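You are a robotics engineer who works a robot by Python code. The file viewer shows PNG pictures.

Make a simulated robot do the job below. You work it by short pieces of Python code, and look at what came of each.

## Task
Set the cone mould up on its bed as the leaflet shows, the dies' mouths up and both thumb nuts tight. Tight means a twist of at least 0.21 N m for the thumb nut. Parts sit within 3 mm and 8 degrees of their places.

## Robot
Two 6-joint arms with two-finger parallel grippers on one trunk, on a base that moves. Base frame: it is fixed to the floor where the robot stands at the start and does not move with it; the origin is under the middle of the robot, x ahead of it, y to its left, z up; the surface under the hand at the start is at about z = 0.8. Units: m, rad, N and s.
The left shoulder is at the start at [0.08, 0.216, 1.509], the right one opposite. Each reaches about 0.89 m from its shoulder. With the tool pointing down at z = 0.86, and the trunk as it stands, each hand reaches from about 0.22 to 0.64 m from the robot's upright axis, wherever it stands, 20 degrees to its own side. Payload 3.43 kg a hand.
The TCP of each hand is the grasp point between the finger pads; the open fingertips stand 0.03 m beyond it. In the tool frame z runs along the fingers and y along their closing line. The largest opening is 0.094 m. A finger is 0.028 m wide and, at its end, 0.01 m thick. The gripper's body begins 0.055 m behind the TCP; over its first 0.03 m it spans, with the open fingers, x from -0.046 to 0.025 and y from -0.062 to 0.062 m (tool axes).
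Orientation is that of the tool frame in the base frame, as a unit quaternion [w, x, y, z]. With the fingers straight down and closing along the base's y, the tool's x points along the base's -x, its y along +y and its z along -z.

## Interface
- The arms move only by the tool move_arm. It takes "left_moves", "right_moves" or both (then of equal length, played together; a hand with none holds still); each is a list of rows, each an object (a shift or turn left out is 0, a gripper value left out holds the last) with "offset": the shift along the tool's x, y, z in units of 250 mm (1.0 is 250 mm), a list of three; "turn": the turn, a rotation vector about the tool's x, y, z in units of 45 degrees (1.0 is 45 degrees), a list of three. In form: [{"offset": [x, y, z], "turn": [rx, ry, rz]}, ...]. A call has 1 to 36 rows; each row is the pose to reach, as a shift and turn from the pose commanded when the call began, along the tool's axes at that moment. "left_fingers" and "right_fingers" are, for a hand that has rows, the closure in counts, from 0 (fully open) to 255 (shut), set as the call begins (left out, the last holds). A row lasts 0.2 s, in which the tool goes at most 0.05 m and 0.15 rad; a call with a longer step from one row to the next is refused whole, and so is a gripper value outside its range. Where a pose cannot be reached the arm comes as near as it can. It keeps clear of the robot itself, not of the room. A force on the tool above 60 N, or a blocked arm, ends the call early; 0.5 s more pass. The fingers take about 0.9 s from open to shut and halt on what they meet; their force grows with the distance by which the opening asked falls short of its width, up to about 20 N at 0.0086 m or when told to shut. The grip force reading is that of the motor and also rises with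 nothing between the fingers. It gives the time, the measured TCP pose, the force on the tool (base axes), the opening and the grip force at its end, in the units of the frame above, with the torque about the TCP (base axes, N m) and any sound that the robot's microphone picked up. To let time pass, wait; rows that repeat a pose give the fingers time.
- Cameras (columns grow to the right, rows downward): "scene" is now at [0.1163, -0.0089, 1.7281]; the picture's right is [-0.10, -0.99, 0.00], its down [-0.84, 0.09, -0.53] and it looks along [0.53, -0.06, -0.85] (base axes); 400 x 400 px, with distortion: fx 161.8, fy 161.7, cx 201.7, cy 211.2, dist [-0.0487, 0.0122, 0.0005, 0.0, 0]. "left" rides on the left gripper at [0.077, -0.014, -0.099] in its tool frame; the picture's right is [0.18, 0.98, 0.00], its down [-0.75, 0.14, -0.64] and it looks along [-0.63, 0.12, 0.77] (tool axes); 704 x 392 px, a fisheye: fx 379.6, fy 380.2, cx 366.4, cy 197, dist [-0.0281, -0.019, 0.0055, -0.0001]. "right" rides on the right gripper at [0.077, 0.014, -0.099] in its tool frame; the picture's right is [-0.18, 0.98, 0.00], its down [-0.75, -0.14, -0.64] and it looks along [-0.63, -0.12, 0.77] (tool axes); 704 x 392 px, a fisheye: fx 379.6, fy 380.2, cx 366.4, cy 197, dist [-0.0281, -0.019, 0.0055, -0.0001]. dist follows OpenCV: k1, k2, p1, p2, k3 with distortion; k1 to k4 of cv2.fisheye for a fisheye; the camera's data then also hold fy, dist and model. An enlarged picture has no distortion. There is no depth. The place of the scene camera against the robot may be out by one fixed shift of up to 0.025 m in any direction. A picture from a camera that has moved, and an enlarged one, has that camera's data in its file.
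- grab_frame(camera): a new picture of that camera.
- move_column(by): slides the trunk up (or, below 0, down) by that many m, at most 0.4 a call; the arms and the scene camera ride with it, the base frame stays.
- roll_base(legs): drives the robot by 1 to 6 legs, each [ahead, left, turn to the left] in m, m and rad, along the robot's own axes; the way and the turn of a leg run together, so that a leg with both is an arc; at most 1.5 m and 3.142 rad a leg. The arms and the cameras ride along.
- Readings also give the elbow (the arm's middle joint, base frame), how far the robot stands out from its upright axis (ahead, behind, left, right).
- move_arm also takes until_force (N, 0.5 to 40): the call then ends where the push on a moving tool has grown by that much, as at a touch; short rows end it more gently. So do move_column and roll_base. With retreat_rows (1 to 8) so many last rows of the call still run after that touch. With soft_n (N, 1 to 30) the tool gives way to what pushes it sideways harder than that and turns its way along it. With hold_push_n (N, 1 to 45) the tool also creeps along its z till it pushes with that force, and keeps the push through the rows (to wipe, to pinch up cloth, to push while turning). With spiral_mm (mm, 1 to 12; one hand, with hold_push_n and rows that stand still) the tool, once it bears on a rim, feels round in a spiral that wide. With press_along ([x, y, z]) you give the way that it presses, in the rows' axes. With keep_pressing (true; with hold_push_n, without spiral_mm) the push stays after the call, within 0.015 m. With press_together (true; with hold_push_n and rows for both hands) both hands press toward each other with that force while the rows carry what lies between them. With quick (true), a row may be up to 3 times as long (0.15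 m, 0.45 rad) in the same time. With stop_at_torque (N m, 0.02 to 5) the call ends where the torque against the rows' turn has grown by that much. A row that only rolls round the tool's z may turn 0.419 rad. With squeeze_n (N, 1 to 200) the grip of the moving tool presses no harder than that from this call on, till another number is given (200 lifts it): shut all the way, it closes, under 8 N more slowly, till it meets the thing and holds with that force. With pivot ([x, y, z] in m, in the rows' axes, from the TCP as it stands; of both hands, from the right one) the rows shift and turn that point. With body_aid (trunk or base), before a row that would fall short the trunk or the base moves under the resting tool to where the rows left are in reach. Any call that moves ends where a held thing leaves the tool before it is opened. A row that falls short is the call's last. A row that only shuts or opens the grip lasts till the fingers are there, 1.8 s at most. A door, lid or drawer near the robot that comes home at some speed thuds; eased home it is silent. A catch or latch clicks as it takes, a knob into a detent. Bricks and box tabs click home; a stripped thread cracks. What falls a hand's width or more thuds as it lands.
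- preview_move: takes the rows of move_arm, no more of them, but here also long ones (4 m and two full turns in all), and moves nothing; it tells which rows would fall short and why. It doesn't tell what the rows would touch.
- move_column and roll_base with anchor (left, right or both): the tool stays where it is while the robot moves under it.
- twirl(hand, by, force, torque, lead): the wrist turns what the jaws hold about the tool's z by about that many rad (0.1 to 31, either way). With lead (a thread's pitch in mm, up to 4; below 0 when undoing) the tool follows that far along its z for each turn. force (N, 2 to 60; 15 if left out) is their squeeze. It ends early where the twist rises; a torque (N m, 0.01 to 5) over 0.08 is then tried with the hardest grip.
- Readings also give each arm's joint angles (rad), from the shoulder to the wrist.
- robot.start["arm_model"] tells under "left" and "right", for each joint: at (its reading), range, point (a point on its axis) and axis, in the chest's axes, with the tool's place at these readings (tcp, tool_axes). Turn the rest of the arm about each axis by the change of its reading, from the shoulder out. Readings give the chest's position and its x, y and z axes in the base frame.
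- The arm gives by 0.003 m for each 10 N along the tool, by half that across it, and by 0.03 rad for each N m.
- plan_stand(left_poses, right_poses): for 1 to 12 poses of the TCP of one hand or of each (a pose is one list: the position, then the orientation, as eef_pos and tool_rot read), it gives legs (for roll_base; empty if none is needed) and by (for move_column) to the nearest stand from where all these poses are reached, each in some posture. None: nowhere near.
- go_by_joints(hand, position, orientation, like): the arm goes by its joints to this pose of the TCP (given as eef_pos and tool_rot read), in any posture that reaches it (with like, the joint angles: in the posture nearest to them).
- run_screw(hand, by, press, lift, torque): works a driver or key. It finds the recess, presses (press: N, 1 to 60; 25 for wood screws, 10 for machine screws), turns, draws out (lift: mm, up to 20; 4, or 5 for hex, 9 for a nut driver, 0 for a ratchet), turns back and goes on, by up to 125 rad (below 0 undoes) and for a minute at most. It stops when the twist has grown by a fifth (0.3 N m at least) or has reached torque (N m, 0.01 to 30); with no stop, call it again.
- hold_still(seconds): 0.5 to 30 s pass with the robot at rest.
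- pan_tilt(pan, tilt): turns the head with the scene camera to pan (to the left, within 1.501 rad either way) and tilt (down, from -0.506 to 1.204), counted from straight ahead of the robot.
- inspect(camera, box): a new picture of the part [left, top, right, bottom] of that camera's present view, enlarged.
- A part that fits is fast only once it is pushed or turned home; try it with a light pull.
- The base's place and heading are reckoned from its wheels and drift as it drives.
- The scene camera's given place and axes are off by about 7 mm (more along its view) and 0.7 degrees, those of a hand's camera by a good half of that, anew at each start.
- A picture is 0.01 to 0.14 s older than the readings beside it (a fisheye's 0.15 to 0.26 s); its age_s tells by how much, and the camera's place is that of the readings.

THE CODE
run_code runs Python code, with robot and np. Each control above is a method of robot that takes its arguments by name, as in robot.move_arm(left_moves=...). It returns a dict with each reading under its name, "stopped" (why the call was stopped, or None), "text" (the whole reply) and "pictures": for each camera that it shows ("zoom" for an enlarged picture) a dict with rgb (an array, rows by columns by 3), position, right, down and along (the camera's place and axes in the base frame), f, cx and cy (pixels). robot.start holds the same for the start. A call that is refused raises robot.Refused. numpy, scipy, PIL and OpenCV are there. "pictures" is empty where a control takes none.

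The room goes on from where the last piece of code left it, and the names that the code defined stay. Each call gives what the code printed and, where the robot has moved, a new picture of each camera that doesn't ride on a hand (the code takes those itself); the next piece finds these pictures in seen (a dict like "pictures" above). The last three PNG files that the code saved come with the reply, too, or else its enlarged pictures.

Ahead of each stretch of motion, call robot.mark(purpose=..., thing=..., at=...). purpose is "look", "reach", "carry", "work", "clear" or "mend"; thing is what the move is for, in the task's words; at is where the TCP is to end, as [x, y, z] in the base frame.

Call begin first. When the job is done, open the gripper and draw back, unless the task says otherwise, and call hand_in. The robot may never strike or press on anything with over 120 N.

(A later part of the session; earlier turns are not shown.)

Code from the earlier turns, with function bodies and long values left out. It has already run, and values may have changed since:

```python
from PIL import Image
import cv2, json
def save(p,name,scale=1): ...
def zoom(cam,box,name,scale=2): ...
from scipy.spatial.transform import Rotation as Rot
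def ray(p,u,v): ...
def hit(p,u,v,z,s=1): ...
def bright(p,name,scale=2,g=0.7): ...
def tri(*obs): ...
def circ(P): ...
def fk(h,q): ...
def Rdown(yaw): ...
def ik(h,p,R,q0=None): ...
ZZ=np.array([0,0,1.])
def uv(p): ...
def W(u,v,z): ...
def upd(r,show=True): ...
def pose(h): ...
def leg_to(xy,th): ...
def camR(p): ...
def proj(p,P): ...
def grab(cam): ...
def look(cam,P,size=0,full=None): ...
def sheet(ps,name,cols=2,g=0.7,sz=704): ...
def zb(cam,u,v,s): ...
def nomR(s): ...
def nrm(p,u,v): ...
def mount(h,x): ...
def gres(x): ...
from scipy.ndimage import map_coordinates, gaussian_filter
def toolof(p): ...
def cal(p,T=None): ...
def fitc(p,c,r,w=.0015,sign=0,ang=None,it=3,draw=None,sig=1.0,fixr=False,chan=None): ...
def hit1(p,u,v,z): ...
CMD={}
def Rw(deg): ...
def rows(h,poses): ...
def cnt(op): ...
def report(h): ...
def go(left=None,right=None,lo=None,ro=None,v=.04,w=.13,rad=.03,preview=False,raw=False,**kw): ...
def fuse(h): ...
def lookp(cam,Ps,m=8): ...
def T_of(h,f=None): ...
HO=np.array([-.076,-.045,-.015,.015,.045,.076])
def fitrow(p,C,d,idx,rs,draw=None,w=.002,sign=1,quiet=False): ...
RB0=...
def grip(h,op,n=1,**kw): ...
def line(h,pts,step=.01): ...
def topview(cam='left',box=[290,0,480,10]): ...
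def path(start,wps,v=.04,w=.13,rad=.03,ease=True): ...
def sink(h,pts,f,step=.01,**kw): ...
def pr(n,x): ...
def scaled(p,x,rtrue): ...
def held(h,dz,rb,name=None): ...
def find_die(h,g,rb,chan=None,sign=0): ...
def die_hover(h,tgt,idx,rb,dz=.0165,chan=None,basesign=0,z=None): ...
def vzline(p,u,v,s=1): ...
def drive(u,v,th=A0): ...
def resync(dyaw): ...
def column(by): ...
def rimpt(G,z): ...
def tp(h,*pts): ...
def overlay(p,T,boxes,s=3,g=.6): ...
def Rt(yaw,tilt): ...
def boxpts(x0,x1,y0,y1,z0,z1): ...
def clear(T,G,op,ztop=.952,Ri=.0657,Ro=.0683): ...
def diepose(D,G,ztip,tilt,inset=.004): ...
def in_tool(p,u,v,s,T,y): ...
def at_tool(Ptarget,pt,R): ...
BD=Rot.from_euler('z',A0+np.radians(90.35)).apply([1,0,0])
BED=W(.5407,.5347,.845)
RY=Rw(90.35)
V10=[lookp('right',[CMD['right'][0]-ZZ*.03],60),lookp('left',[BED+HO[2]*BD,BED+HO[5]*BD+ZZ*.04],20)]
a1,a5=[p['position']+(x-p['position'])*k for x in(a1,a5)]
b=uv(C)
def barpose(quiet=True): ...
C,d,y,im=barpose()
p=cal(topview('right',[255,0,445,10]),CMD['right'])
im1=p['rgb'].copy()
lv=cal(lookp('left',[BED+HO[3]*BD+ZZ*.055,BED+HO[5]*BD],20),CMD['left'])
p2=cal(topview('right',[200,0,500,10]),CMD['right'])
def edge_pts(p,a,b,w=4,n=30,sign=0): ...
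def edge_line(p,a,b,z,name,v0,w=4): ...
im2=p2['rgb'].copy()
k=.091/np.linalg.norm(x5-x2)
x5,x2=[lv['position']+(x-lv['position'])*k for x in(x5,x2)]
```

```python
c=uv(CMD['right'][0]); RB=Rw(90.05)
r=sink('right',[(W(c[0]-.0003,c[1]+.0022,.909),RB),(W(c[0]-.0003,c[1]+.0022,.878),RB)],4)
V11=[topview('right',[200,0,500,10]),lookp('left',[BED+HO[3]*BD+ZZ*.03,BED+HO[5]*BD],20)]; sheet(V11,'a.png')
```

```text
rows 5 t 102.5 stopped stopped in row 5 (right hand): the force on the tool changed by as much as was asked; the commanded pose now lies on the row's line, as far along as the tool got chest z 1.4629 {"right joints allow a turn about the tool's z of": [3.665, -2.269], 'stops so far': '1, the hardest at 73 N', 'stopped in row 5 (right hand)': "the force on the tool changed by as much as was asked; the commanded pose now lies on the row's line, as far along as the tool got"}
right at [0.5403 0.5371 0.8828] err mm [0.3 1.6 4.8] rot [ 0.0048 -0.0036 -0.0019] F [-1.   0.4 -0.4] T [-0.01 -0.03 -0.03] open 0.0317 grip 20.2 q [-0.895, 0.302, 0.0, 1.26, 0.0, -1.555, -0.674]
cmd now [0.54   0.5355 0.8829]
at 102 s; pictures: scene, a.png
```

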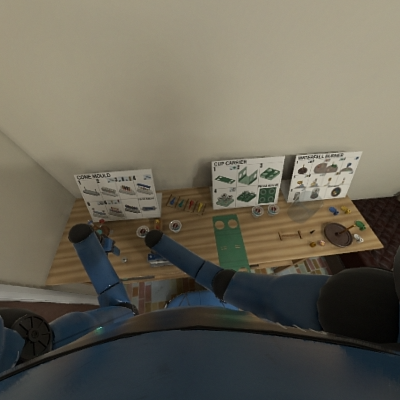

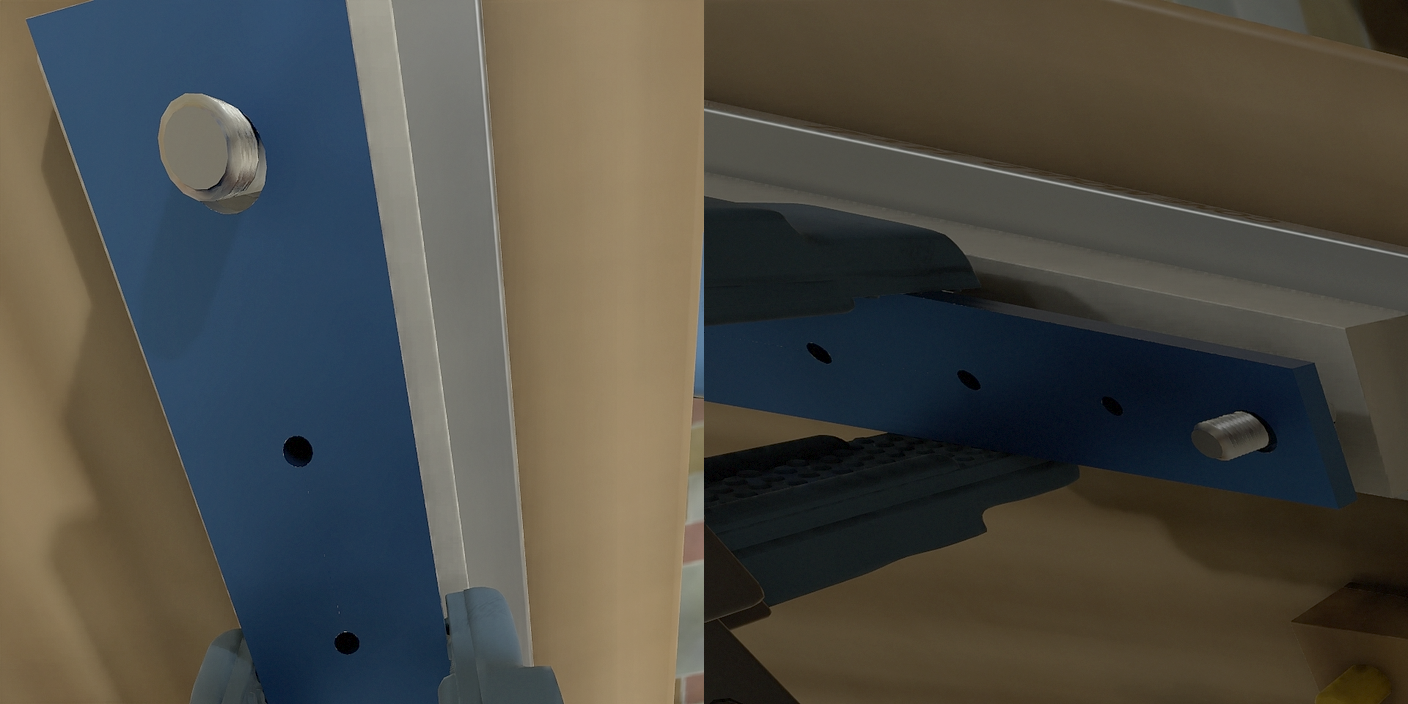

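```python
def find_nut(h,g,m=45):
    p=cal(lookp(h,[g,g-ZZ*.014],m),CMD[h]); im=p['rgb'].copy(); yaw=np.degrees(np.arctan2(*uv(g-p['position'])[1::-1]))
    return p,im,yaw
p,im,yaw=find_nut('left',W(.555,.775,.816))
p2=cal(lookp('left',[W(.502,.92,.816)],60),CMD['left'])
sheet([p,p2],'a.png')
q=cal(RB0[0],(W(.522,.2013,1.0243),Rw(20))); top=hit1(q,343,385,.885); zs=np.linspace(-.016,0,321)
prof=[]
for an in(225,240,255):
    P=top+W(.004*np.cos(np.radians(an)),.004*np.sin(np.radians(an)),0)+zs[:,None]*ZZ; xy=proj(q,P); I=map_coordinates(q['rgb'].mean(2),[xy[:,1],xy[:,0]],order=1)
    I=I-gaussian_filter(I,20); f=np.linspace(.4,2,400); A=[abs((I*np.exp(2j*np.pi*zs*1e3*k)).sum()) for k in f]; print('pitch mm',1/f[np.argmax(A)])
```

```text
pitch mm 2.5
pitch mm 2.2516930022573365
pitch mm 2.2516930022573365
at 102 s; pictures: a.png
```

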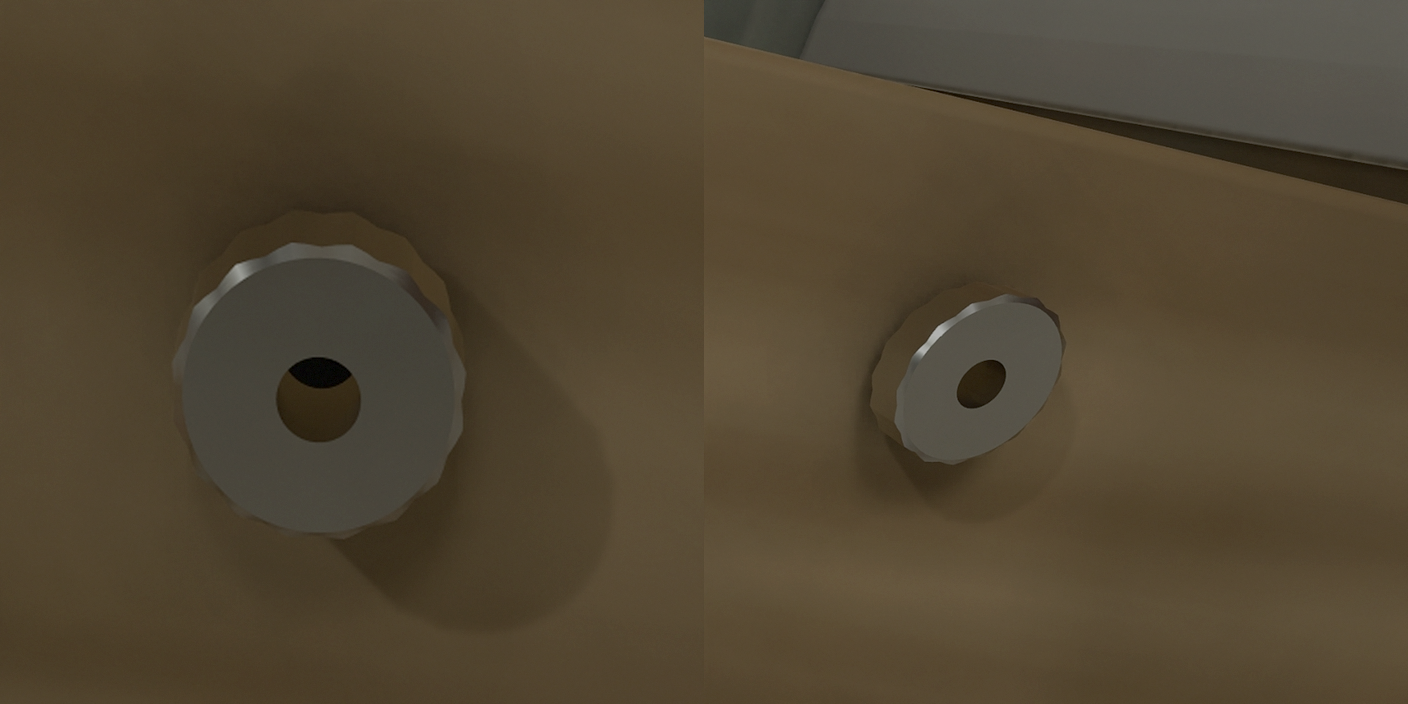

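```python
im=p['rgb'].copy()
for z in(.814,.816):
    n1=pr('bore',fitc(p,hit1(p,319,400,z),.0044,w=.0006,sign=1,draw=im,chan=[0,0,1])); f1=pr('flat',fitc(p,n1[0],.014,w=.0005,sign=0,ang=np.arange(-60,60,3),draw=im))
    n2=pr('nut2',fitc(p2,hit1(p2,981-704,384,z),.0044,w=.0006,sign=1,chan=[0,0,1]))
for z in(.80,.802,.804): pr('bore bottom',fitc(p,hit1(p,322,347,z),.0044,w=.0008,sign=1,ang=np.arange(-40,40,3),draw=im,fixr=True))
print('outer',[round(float(np.linalg.norm((hit1(p,u,v,.815)-n1[0])[:2])),4) for u,v in[(171,368),(467,378),(462,425),(343,539),(291,242)]])
print('outer base',[round(float(np.linalg.norm((hit1(p,u,v,.803)-n1[0])[:2])),4) for u,v in[(297,210),(352,211),(403,233)]])
# unwrap thread
zs=np.linspace(.002,-.018,600); an=np.radians(np.linspace(160,330,240))
P=np.array([[top+W(.004*np.cos(a),.004*np.sin(a),z) for a in an] for z in zs]); xy=proj(q,P.reshape(-1,3))
un=np.stack([map_coordinates(q['rgb'][...,j].astype(float),[xy[:,1],xy[:,0]],order=3) for j in range(3)],-1).reshape(600,240,3).clip(0,255).astype(np.uint8)
for k in range(21): cv2.line(un,(0,k*30),(12 if k%5!=2 else 25,k*30),(255,0,0),1)
Image.fromarray(un).save('b.png'); sheet([im],'a.png',cols=1)
```

```text
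bore [0.5575 0.7715 0.814 ] (0.00444, 1e-05)
flat [0.5575 0.7715 0.814 ] (0.01428, 1e-05)
nut2 [0.506  0.9211 0.814 ] (0.00442, 2e-05)
bore [0.5568 0.7714 0.816 ] (0.0044, 1e-05)
flat [0.5568 0.7714 0.816 ] (0.01417, 1e-05)
nut2 [0.5057 0.9198 0.816 ] (0.00438, 2e-05)
bore bottom [0.5568 0.7714 0.8   ] (0.0044, 1e-05)
bore bottom [0.5561 0.7714 0.802 ] (0.0044, 1e-05)
bore bottom [0.5554 0.7713 0.804 ] (0.0044, 1e-05)
outer [0.0155, 0.0155, 0.0153, 0.0155, 0.0155]
outer base [0.0152, 0.0153, 0.0155]
at 102 s; pictures: b.png, a.png
```

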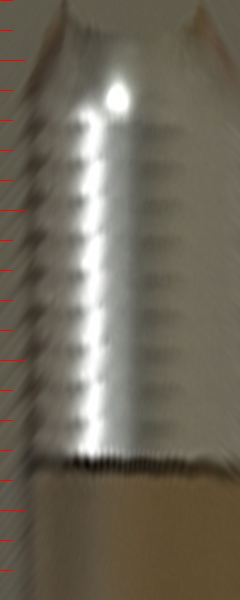

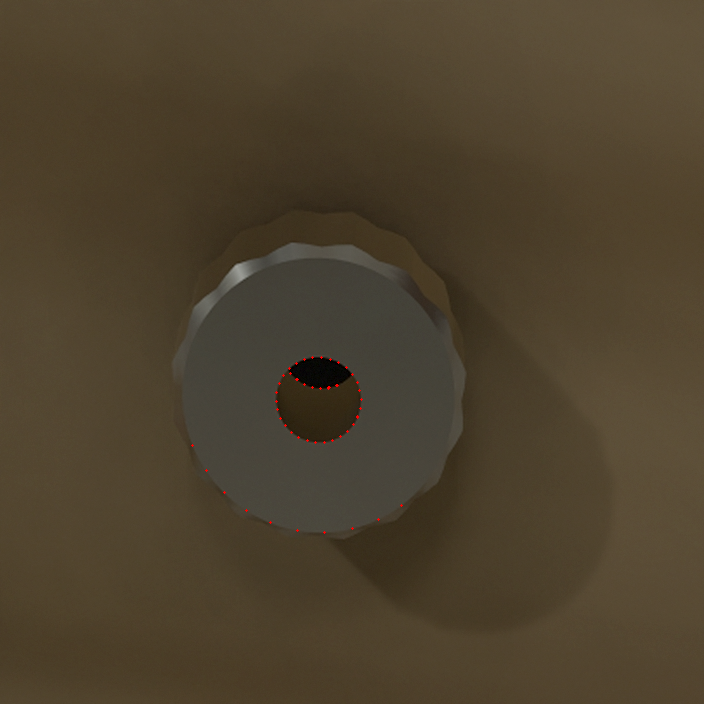

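```python
lv=cal(V11[1],CMD['left']); SL=pr('stud L',fitc(lv,hit1(lv,1208-704,441,.8845),.003,w=.0004))[0]
robot.mark(purpose='clear',thing='blue bar',at=W(.53,.24,.972).tolist())
r=grip('right',.052)
c=uv(CMD['right'][0])
robot.mark(purpose='reach',thing='thumb nut',at=W(.5561,.7714,.836).tolist())
r=go(right=[(W(c[0],c[1],.935),RB),(W(.53,.24,.972),Rw(15))],left=[(W(.5561,.7714,.88),Rw(0)),(W(.5561,.7714,.836),Rw(0))],rad=.015,lo=.05)
def nut_in(h,dz=.018):
    P,R=CMD[h]; p=cal(lookp(h,[P-ZZ*dz,P-ZZ*(dz+.02)],55),CMD[h]); im=p['rgb'].copy(); yaw=np.degrees(np.arctan2(*uv(-R[:,0])[1::-1]))
    a=fitc(p,P-ZZ*dz,.00437,w=.002,sign=1,draw=im,chan=[0,0,1],it=5); f=fitc(p,a[0],.01406,w=.0005,sign=0,ang=yaw+np.r_[np.arange(-40,40,3),np.arange(140,220,3)],draw=im)
    print('nut bore mm',uv(a[0]-P)*1e3,a[1:],'flat',uv(f[0]-P)*1e3,f[1:],'scaled',uv(scaled(p,a,.00437)-P)*1e3); return p,im,a
p,im,a=nut_in('left'); rv=cal(lookp('right',[BED+HO[0]*BD,BED+HO[5]*BD+ZZ*.04],20),CMD['right']); sheet([im,rv],'a.png')
```

```text
stud L [0.5401 0.611  0.8845] (0.00299, 6e-05)
grip t 103.0 None {'left_mean force': [-0.29, 0.16, -0.05], 'right_mean force': [0.04, -0.21, -0.33], 'stops so far': '1, the hardest at 73 N'}
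right at [0.541  0.5364 0.882 ] err mm [ 1.   0.9 -0.9] rot [ 0.0048 -0.0036  0.0009] F [ 0.5 -0.4  0.2] T [0.01 0.   0.  ] open 0.0518 grip 0.1 q [-0.897, 0.302, 0.0, 1.258, 0.0, -1.555, -0.672]
rows 16 t 106.3 stopped None chest z 1.4629 {'left_mean force': [-0.35, -0.18, 0.42], 'right_mean force': [0.18, -0.12, 0.1], "left joints allow a turn about the tool's z of": [2.443, -3.491], "right joints allow a turn about the tool's z of": [2.967, -2.967], 'stops so far': '1, the hardest at 73 N'}
left at [0.5552 0.7725 0.836 ] err mm [-0.9  1.1  0. ] rot [0.0017 0.0023 0.0049] F [-0.1  0.4  0.2] T [-0.01 -0.    0.01] open 0.0497 grip 0.1 q [0.496, -0.016, 0.0, 1.517, -0.003, -1.501, -0.496]
right at [0.5304 0.2402 0.9709] err mm [ 0.4  0.2 -1.1] rot [ 0.0069 -0.0022  0.0022] F [-1.3  0.1  0.3] T [-0.02  0.07  0.  ] open 0.0518 grip 0.1 q [-0.225, -0.176, 0.0, 2.103, 0.007, -1.922, -0.033]
nut bore mm [ -0.2622   0.2042 -18.    ] (0.00435, 1e-05) flat [ -0.2536   0.2043 -18.    ] (0.01397, 1e-05) scaled [  0.1122   0.2637 -18.5406]
at 106 s; pictures: scene, a.png
```

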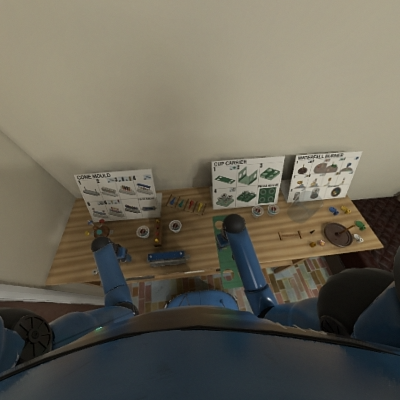

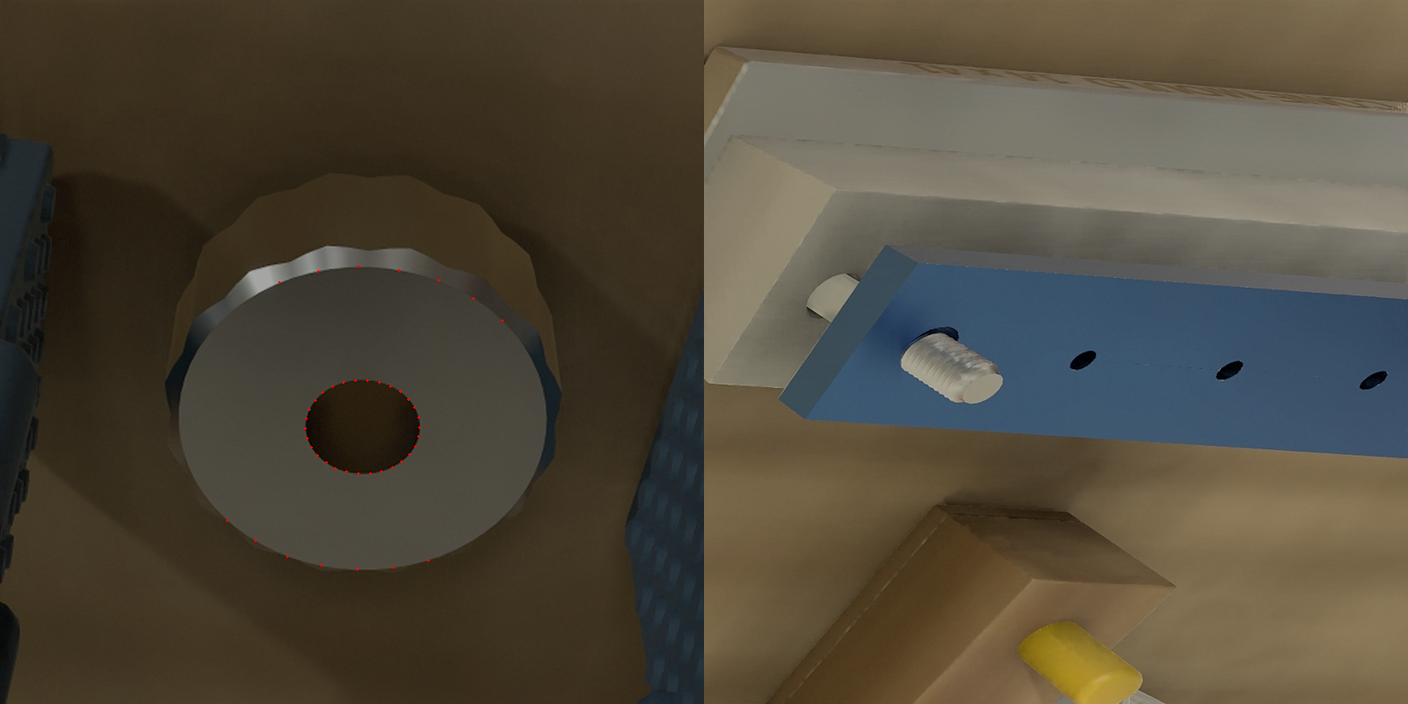

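```python
SR_r=pr('stud R (right cam)',fitc(rv,hit1(rv,982-704,388,.8845),.003,w=.0004))[0]
r=grip('left',0)
robot.mark(purpose='carry',thing='thumb nut',at=W(.541,.459,.917).tolist())
r=go(left=[(W(.5561,.7714,.875),Rw(0)),(W(.549,.69,.95),Rw(25)),(W(.541,.459,.953),Rw(90))],rad=.02)
p,im,a=nut_in('left',.0185)
s0=pr('stud',fitc(p,W(.541,.4588,.8845),.003,w=.0008,draw=im))
p2=cal(lookp('left',[W(.52,.445,.845),W(.562,.445,.845),W(.541,.459,.885)],25),CMD['left'])
rv2=cal(lookp('right',[W(.541,.459,.87),W(.541,.459,.935)],20),CMD['right']); sheet([im,p2,rv2],'a.png')
```

```text
stud R (right cam) [0.5394 0.4546 0.8845] (0.00297, 6e-05)
grip t 107.5 None {'left_mean force': [-0.01, 0.32, 0.09], 'right_mean force': [0.03, 0.43, -0.31], 'stops so far': '1, the hardest at 73 N'}
left at [0.5555 0.7726 0.8355] err mm [-0.6  1.2 -0.5] rot [0.0017 0.0023 0.0009] F [-0.  -0.3  0.3] T [0.04 0.02 0.02] open 0.0292 grip 19.8 q [0.496, -0.014, 0.0, 1.513, -0.003, -1.501, -0.494]
rows 17 t 111.0 stopped None chest z 1.4629 {'left_mean force': [0.02, 0.14, -0.68], 'right_mean force': [0.1, 0.25, -0.01], "left joints allow a turn about the tool's z of": [5.061, -0.873], 'stops so far': '1, the hardest at 73 N'}
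left at [0.5414 0.4602 0.9511] err mm [ 0.4  1.2 -1.9] rot [0.0024 0.0032 0.0018] F [-0.1 -0.   0.1] T [0.01 0.   0.01] open 0.0292 grip 19.8 q [-0.471, -0.072, 0.0, 1.941, -0.002, -1.876, 2.042]
nut bore mm [ -0.0244   0.5453 -18.5   ] (0.00438, 1e-05) flat [ -0.0096   0.5781 -18.5   ] (0.01408, 2e-05) scaled [  0.0048   0.3575 -18.2304]
stud [0.5411 0.4589 0.8845] (0.0029, 0.00026)
at 111 s; pictures: scene, a.png
```

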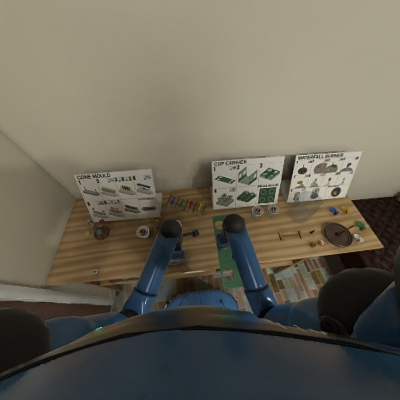

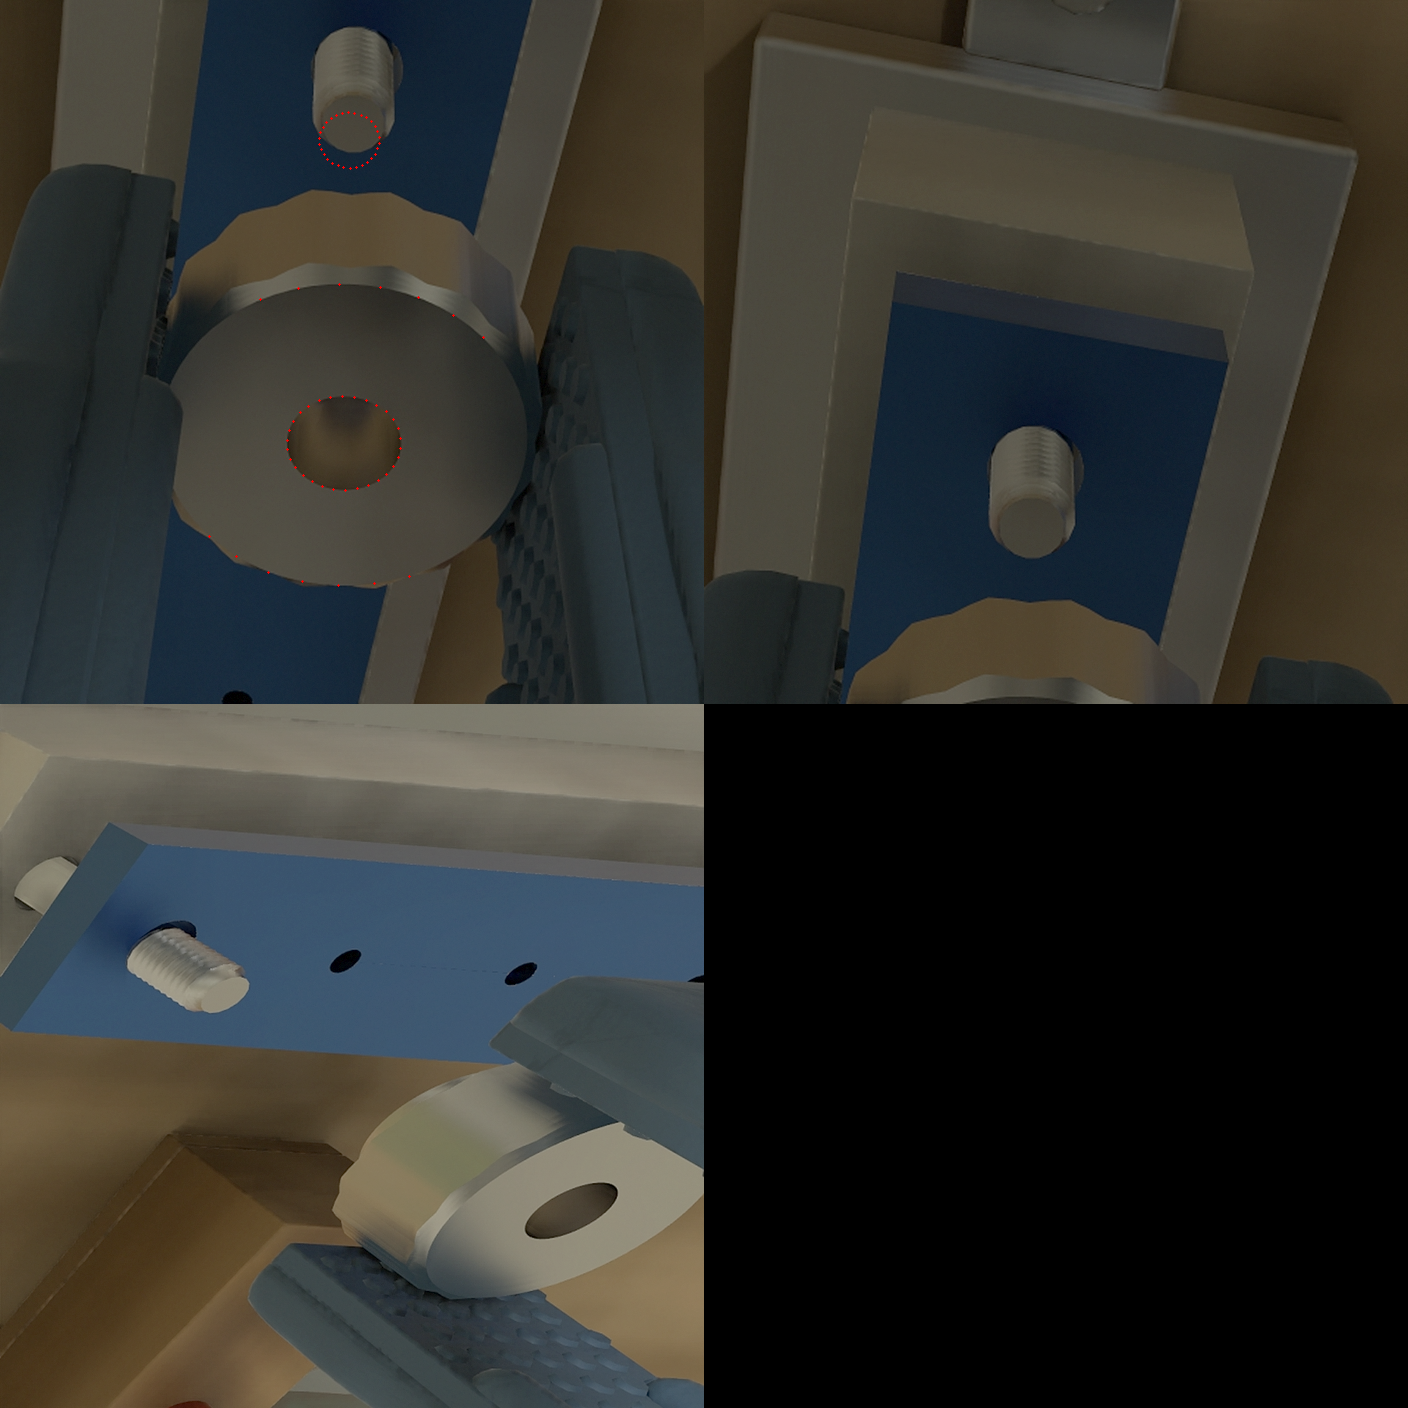

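```python
im2=p2['rgb'].copy()
for z in(.868,.870,.872):
    ca,cb=hit1(p2,891-704,302,z),hit1(p2,1229-704,363,z); print(z,'bar corners',uv(ca),uv(cb),np.linalg.norm(ca-cb))
ca,cb=hit1(p2,853-704,196,.8465),hit1(p2,1253-704,271,.8465); print('block corners',uv(ca),uv(cb),np.linalg.norm(ca-cb))
for z in(.8845,.8865): s0=pr('stud',fitc(p2,hit1(p2,1032-704,528,z),.003,w=.0004,draw=im2))
nr=pr('nut by right cam',fitc(rv2,hit1(rv2,571,1210-704,.933),.00437,w=.0005,sign=1)); print(uv(scaled(rv2,nr,.00437)))
for z in(.882,.8845): pr('stud by right cam',fitc(rv2,hit1(rv2,225,995-704,z),.003,w=.0004))
h1,h2=hit1(rv2,345,961-704,.868),hit1(rv2,521,973-704,.868); print(uv(h1),uv(h2),np.linalg.norm(h1-h2))
fitrow(rv,hit1(rv,1230-704,370,.868)+.015*BD,BD,[1,2,3],[.002]*3,w=.001)
```

```text
0.868 bar corners [0.5565 0.445  0.868 ] [0.5241 0.445  0.868 ] 0.03240307126566136
0.87 bar corners [0.5565 0.4443 0.87  ] [0.5244 0.4443 0.87  ] 0.03205197448088685
0.872 bar corners [0.5565 0.4435 0.872 ] [0.5248 0.4436 0.872 ] 0.031700877696112455
block corners [0.562  0.443  0.8465] [0.5205 0.4431 0.8465] 0.041457258957058825
stud [0.541  0.4571 0.8845] (0.00301, 5e-05)
stud [0.5412 0.4562 0.8865] (0.00297, 5e-05)
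nut by right cam [0.5419 0.4607 0.933 ] (0.00437, 3e-05)
[0.5419 0.4607 0.933 ]
stud by right cam [0.5409 0.4579 0.882 ] (0.00302, 4e-05)
stud by right cam [0.5397 0.4549 0.8845] (0.00298, 4e-05)
[0.5403 0.4893 0.868 ] [0.5401 0.519  0.868 ] 0.029659535648160693
   1 [0.5399 0.4889 0.868 ] 0.00197 5e-05
   2 [0.5398 0.5185 0.868 ] 0.00198 6e-05
   3 [0.5396 0.5478 0.868 ] 0.00197 6e-05
row centre [0.5412 0.5384 0.8645] yaw 90.3 resid mm [0.03 0.06 0.03]
at 111 s; pictures: none, as the robot has not moved
```

```python
c=uv(CMD['left'][0]); N1=np.array([c[0]-.0003,c[1]-.0018])
r=sink('left',[(W(*N1,.94),Rw(90)),(W(*N1,.902),Rw(90))],3)
def rnut(v,z=.89): return cal(lookp('right',[W(.541,v,z-.025),W(.541,v,z+.015)],20),CMD['right'])
p,im,a=nut_in('left',.0185); rv3=rnut(.459); sheet([im,rv3],'a.png')
```

```text
rows 6 t 113.6 stopped stopped in row 6 (left hand): the force on the tool changed by as much as was asked; the commanded pose now lies on the row's line, as far along as the tool got chest z 1.4629 {"left joints allow a turn about the tool's z of": [5.061, -0.873], 'stops so far': '1, the hardest at 73 N', 'stopped in row 6 (left hand)': "the force on the tool changed by as much as was asked; the commanded pose now lies on the row's line, as far along as the tool got"}
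left at [0.5412 0.4582 0.9072] err mm [0.5 1.  5.2] rot [0.0028 0.0004 0.0018] F [-0.3  0.1 -0.1] T [-0.01 -0.08  0.01] open 0.0292 grip 19.8 q [-0.476, -0.086, 0.0, 1.817, -0.002, -1.737, 2.047]
cmd now [0.5407 0.4572 0.9091]
nut bore mm [ -0.1019   0.795  -18.5   ] (0.00438, 1e-05) flat [ -0.1036   0.8031 -18.5   ] (0.01406, 1e-05) scaled [ -0.0726   0.6067 -18.2304]
at 114 s; pictures: scene, a.png
```

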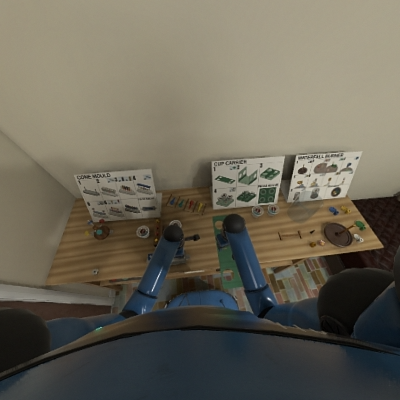

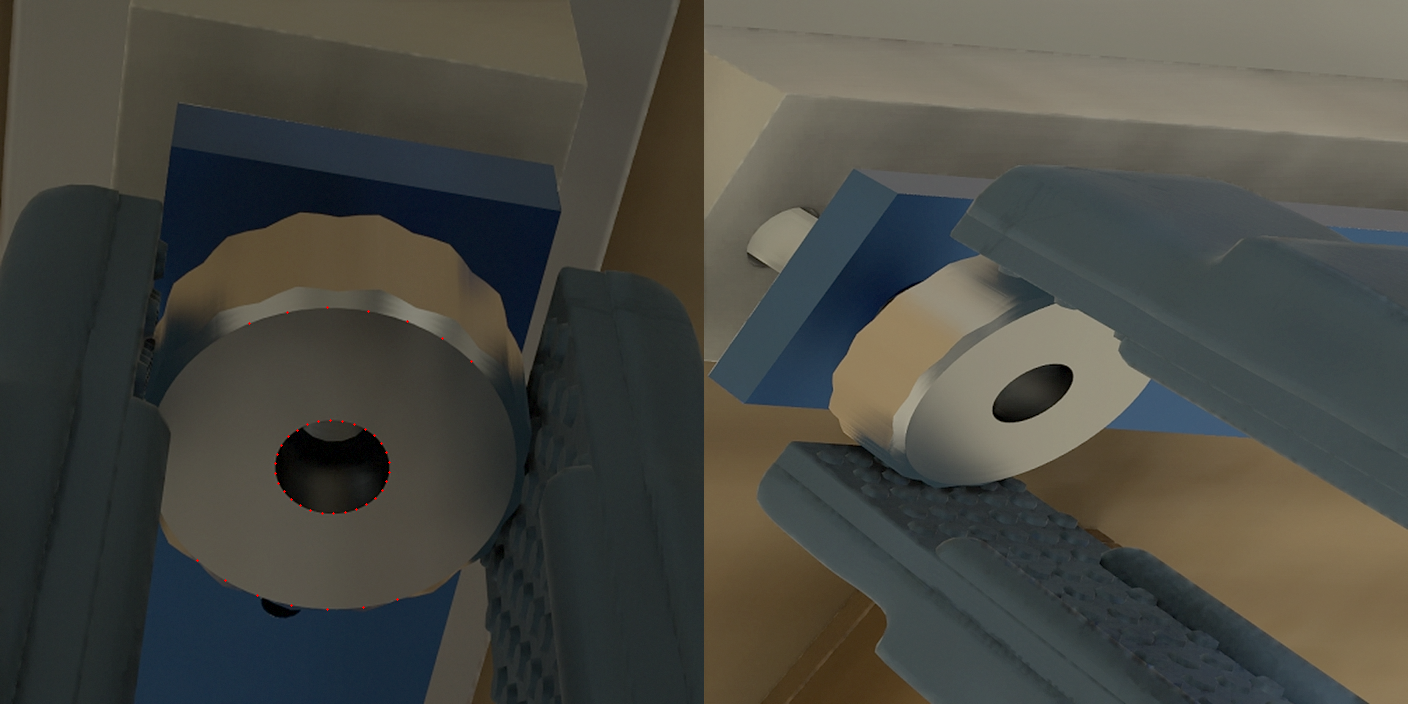

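```python
def nut_z(p,uvxy,zg):
    im=p['rgb'].copy(); best=None
    for z in np.arange(zg-.008,zg+.004,.001):
        th=np.linspace(0,2*np.pi,40); v=[]
        for rr in(.0038,.005):
            xy=proj(p,[W(uvxy[0]+rr*np.cos(t),uvxy[1]+rr*np.sin(t),z) for t in th]); v.append(map_coordinates(p['rgb'].mean(2),[xy[:,1],xy[:,0]],order=1).mean())
        if best is None or v[1]-v[0]>best[0]: best=(v[1]-v[0],z)
    a=fitc(p,W(*uvxy,best[1]),.00437,w=.001,sign=1,draw=im); o=uv(p['position']); x=uv(a[0]); k=(uvxy[1]-o[1])/(x[1]-o[1]); x=o+(x-o)*k; print('nut top',x,a[1:]); return im,x
im0,z0=nut_z(rv3,(.541,.458),.890)
robot.mark(purpose='work',thing='thumb nut',at=W(*N1,.903).tolist())
r=upd(robot.twirl(hand='left',by=12.5,lead=1.25,torque=.3)); print(r['text'])
rv4=rnut(.459); im1,z1=nut_z(rv4,(.541,.458),.889); sheet([im0,im1],'a.png'); bright(grab('left'),'b.png',1)
```

```text
nut top [0.5408 0.458  0.8903] (0.00433, 3e-05)
t: 139.8
left_eef_pos: [0.6532, 0.2787, 0.9059]
left_tool_rot: [-0.003, 0.785, 0.62, 0.005]
left_contact_force: [0.1, 0.0, 0.4]
left_mean force: [-0.04, 0.46, 0.22]
left_torque: [0.0, -0.02, 0.01]
left_opening: 0.0456
left_grip_force: 0.0
left_joint angles: [-0.48, -0.086, 0.0, 1.81, -0.01, -1.73, -1.028]
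left_elbow: [0.4257, 0.5002, 1.0979]
right_eef_pos: [0.578, 0.0727, 0.9709]
right_tool_rot: [0.003, 0.018, 1.0, 0.002]
right_contact_force: [0.6, -0.3, 0.2]
right_mean force: [0.1, 0.0, -0.05]
right_torque: [-0.01, 0.01, -0.02]
right_opening: 0.0518
right_grip_force: 0.1
right_joint angles: [-0.225, -0.176, 0.0, 2.103, 0.007, -1.922, -0.035]
right_elbow: [0.2687, 0.0931, 1.1022]
trunk travel left (down, up): [-0.795, 0.045]
robot x, y, heading: [0.2813, 0.3198, -0.3]
stands out: [0.42, 0.381, 0.377, 0.358]
chest position: [0.2806, 0.3213, 1.4629]
chest axes: [[0.9559, -0.2937, -0.0002], [0.2937, 0.9559, 0.0], [0.0002, -0.0001, 1.0]]
head pan, tilt: [-0.105, 1.014]
stops so far: 1, the hardest at 73 N
fingers rolled: 12.497
strokes: 5
nut top [0.5409 0.458  0.8874] (0.00434, 4e-05)
at 140 s; pictures: scene, a.png, b.png
```

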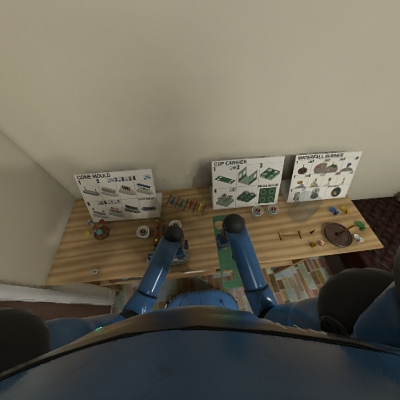

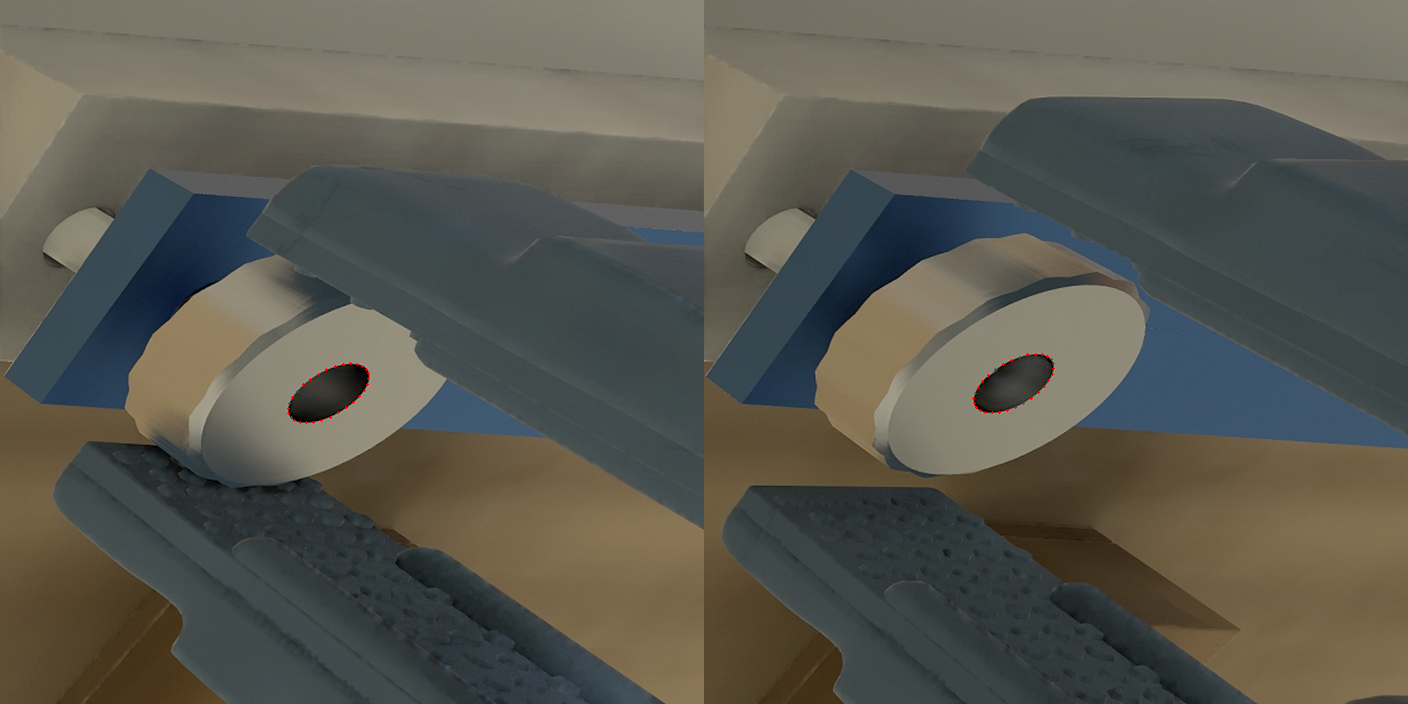

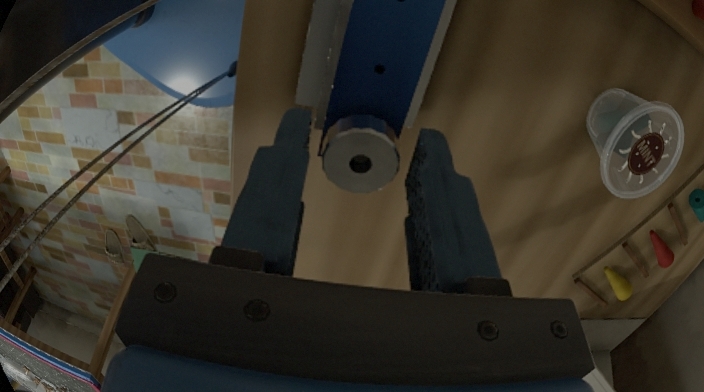

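```python
def sync_measured(h):
    P,R=pose(h); a=toolof(grab(h)); CMD[h]=((P+a[0])/2,Rot.from_matrix([R,a[1]]).mean().as_matrix())
    yaw=np.degrees(np.arctan2(*uv(-CMD[h][1][:,0])[1::-1])); print('sync',uv(CMD[h][0]),'yaw',round(yaw,2),'tilt',uv(Rot.from_matrix(CMD[h][1]@Rw(yaw).T).as_rotvec())); return yaw
sync_measured('left')
p=cal(lookp('left',[W(.541,.458,.887),W(.541,.50,.868)],35),CMD['left']); im=p['rgb'].copy(); f=cal(grab('left'),CMD['left'])
a=pr('bore',fitc(p,hit1(f,360,164,.887),.00437,w=.001,sign=1,draw=im)); h=pr('hole1',fitc(p,hit1(f,379,69,.868),.002,w=.001,sign=1,draw=im))
im1=rv4['rgb'].copy(); ar=fitc(rv4,W(*z1),.00437,w=.0005,sign=1,draw=im1); hr=fitc(rv2,hit1(rv2,345,961-704,.868),.002,w=.0005,sign=1)
def tri3(*obs):
    A=np.zeros((3,3)); b=np.zeros(3)
    for p,x in obs:
        o=p['position']; d=(x-o)/np.linalg.norm(x-o); M=np.eye(3)-np.outer(d,d); A+=M; b+=M@o
    return uv(np.linalg.solve(A,b))
A_=tri3((p,a[0]),(rv4,ar[0])); H_=tri3((p,h[0]),(rv2,hr[0])); print(A_,H_,'gap mm',(A_[2]-H_[2]-.016)*1e3)
sheet([im,im1],'a.png')
```

```text
sync [0.5404 0.4591 0.906 ] yaw -86.15 tilt [ 0.012  -0.0006 -0.    ]
bore [0.5405 0.4585 0.887 ] (0.00439, 1e-05)
hole1 [0.5399 0.4907 0.868 ] (0.00201, 3e-05)
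[0.5408 0.4584 0.887 ] [0.5403 0.4904 0.8672] gap mm 3.8937296652333946
at 140 s; pictures: a.png
```

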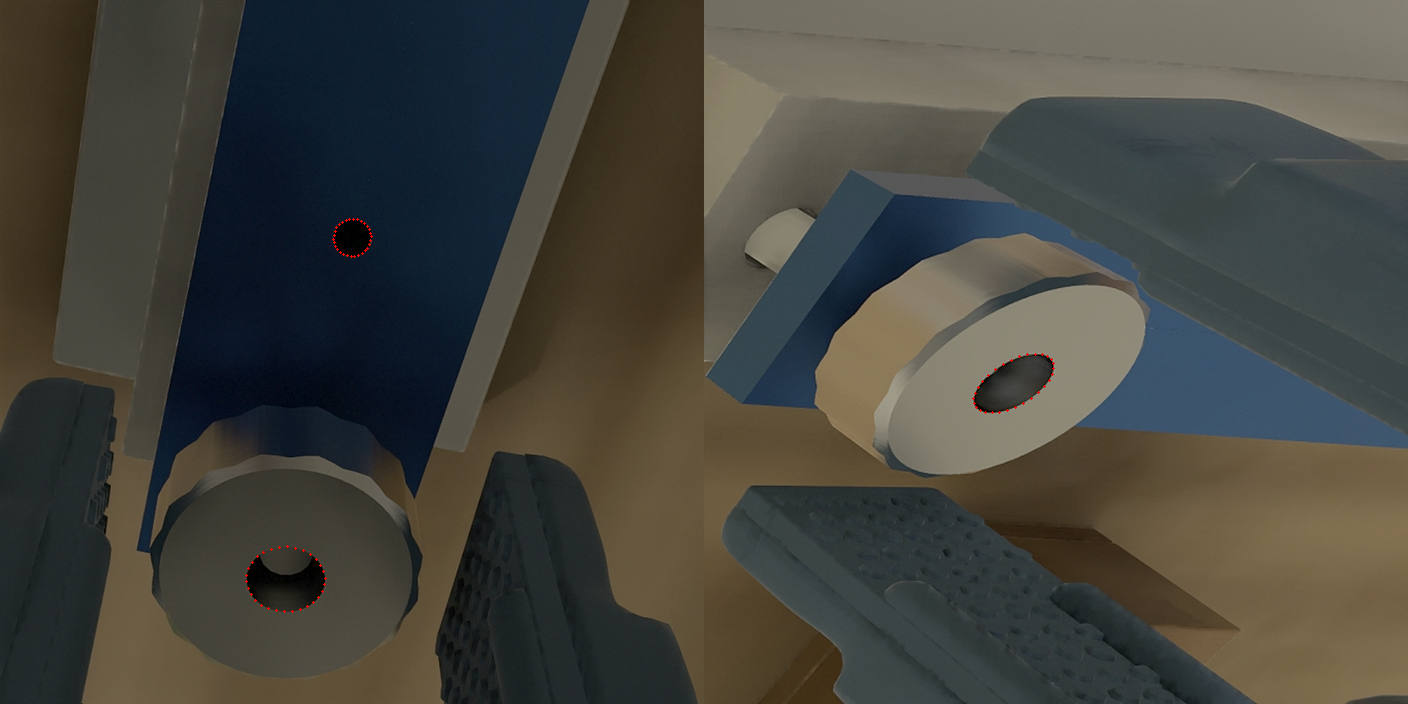

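```python
def wide(): return cal(lookp('right',[W(.541,.44,.85),W(.541,.62,.89),W(.5,.62,.81),W(.6,.6,.85)],20),CMD['right'])
w0=wide()
def twirl(**kw):
    r=upd(robot.twirl(hand='left',**kw)); print('t',r['t'],r['stopped'],{k:v for k,v in r.items() if k not in robot.start}); y=sync_measured('left'); report('left'); return r
r=twirl(by=18.8,lead=1.25,torque=.3)
rv5=rnut(.459); im1,z2=nut_z(rv5,(.541,.458),.885); w1=wide(); sheet([im1,lookp('left',[W(.541,.458,.88)],70),w0,w1],'a.png')
```

```text
t 185.1 None {'left_mean force': [-0.26, 0.35, 0.21], 'right_mean force': [0.25, 0.25, -0.3], 'stops so far': '1, the hardest at 73 N', 'fingers rolled': 18.797, 'strokes': 8}
sync [0.5409 0.4584 0.9017] yaw -84.55 tilt [ 0.0215 -0.005  -0.0001]
left at [0.541  0.4585 0.9009] err mm [ 0.1  0.2 -0.8] rot [-0.0004  0.0006  0.0008] F [-0.1 -1.4  0.4] T [-0.   -0.02  0.  ] open 0.0456 grip 0.0 q [-0.489, -0.086, 0.0, 1.798, -0.023, -1.717, -0.991]
nut top [0.5409 0.458  0.8837] (0.00433, 4e-05)
at 185 s; pictures: scene, a.png
```

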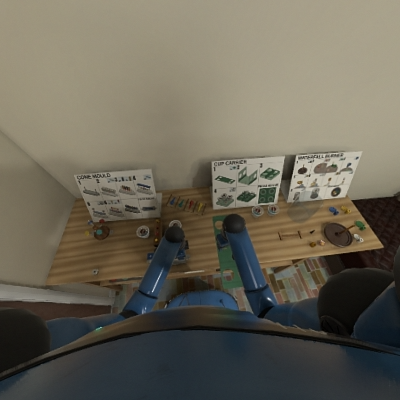

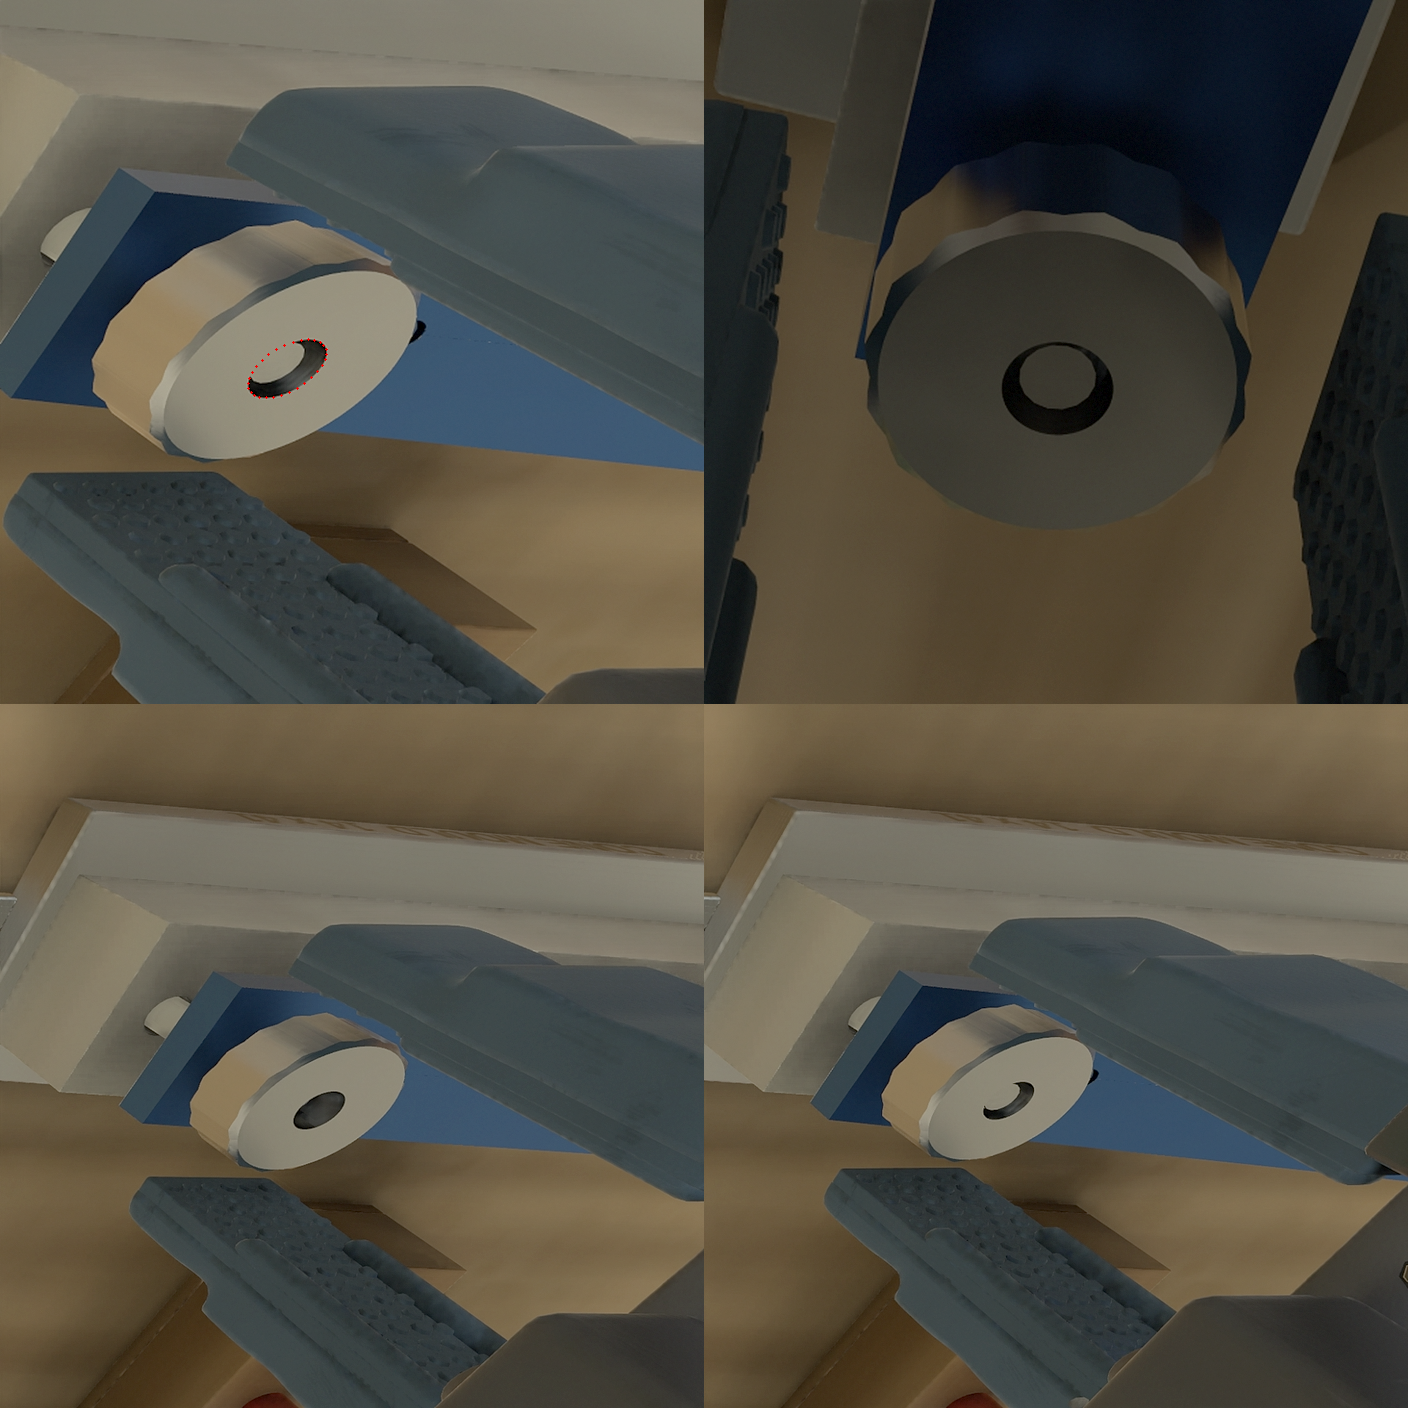

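```python
p=cal(topview('left',[180,0,580,10]),CMD['left']); s=zoom('scene',[135,225,202,292],'x.jpg')
p2=cal(topview('left',[280,0,480,120]),CMD['left'])
sheet([p,s,p2],'a.png',g=.6)
for nm,pp,pts in[('before',rv4,[(150,169),(191,195),(3,377),(39,403)]),('after',rv5,[(118,169),(155,192),(12,398)])]:
    print(nm,[uv(hit1(pp,u,v,.8677)) for u,v in pts])
print('edge before',uv(hit1(rv4,700,448,.8677)),'after',uv(hit1(rv5,700,471,.8677)))
```

```text
before [array([0.5217, 0.4375, 0.8677]), array([0.5247, 0.4454, 0.8677]), array([0.5528, 0.4373, 0.8677]), array([0.5565, 0.4452, 0.8677])]
after [array([0.5221, 0.4333, 0.8677]), array([0.5247, 0.4403, 0.8677]), array([0.556 , 0.4407, 0.8677])]
edge before [0.5562 0.5489 0.8677] after [0.56   0.5526 0.8677]
at 185 s; pictures: a.png
```

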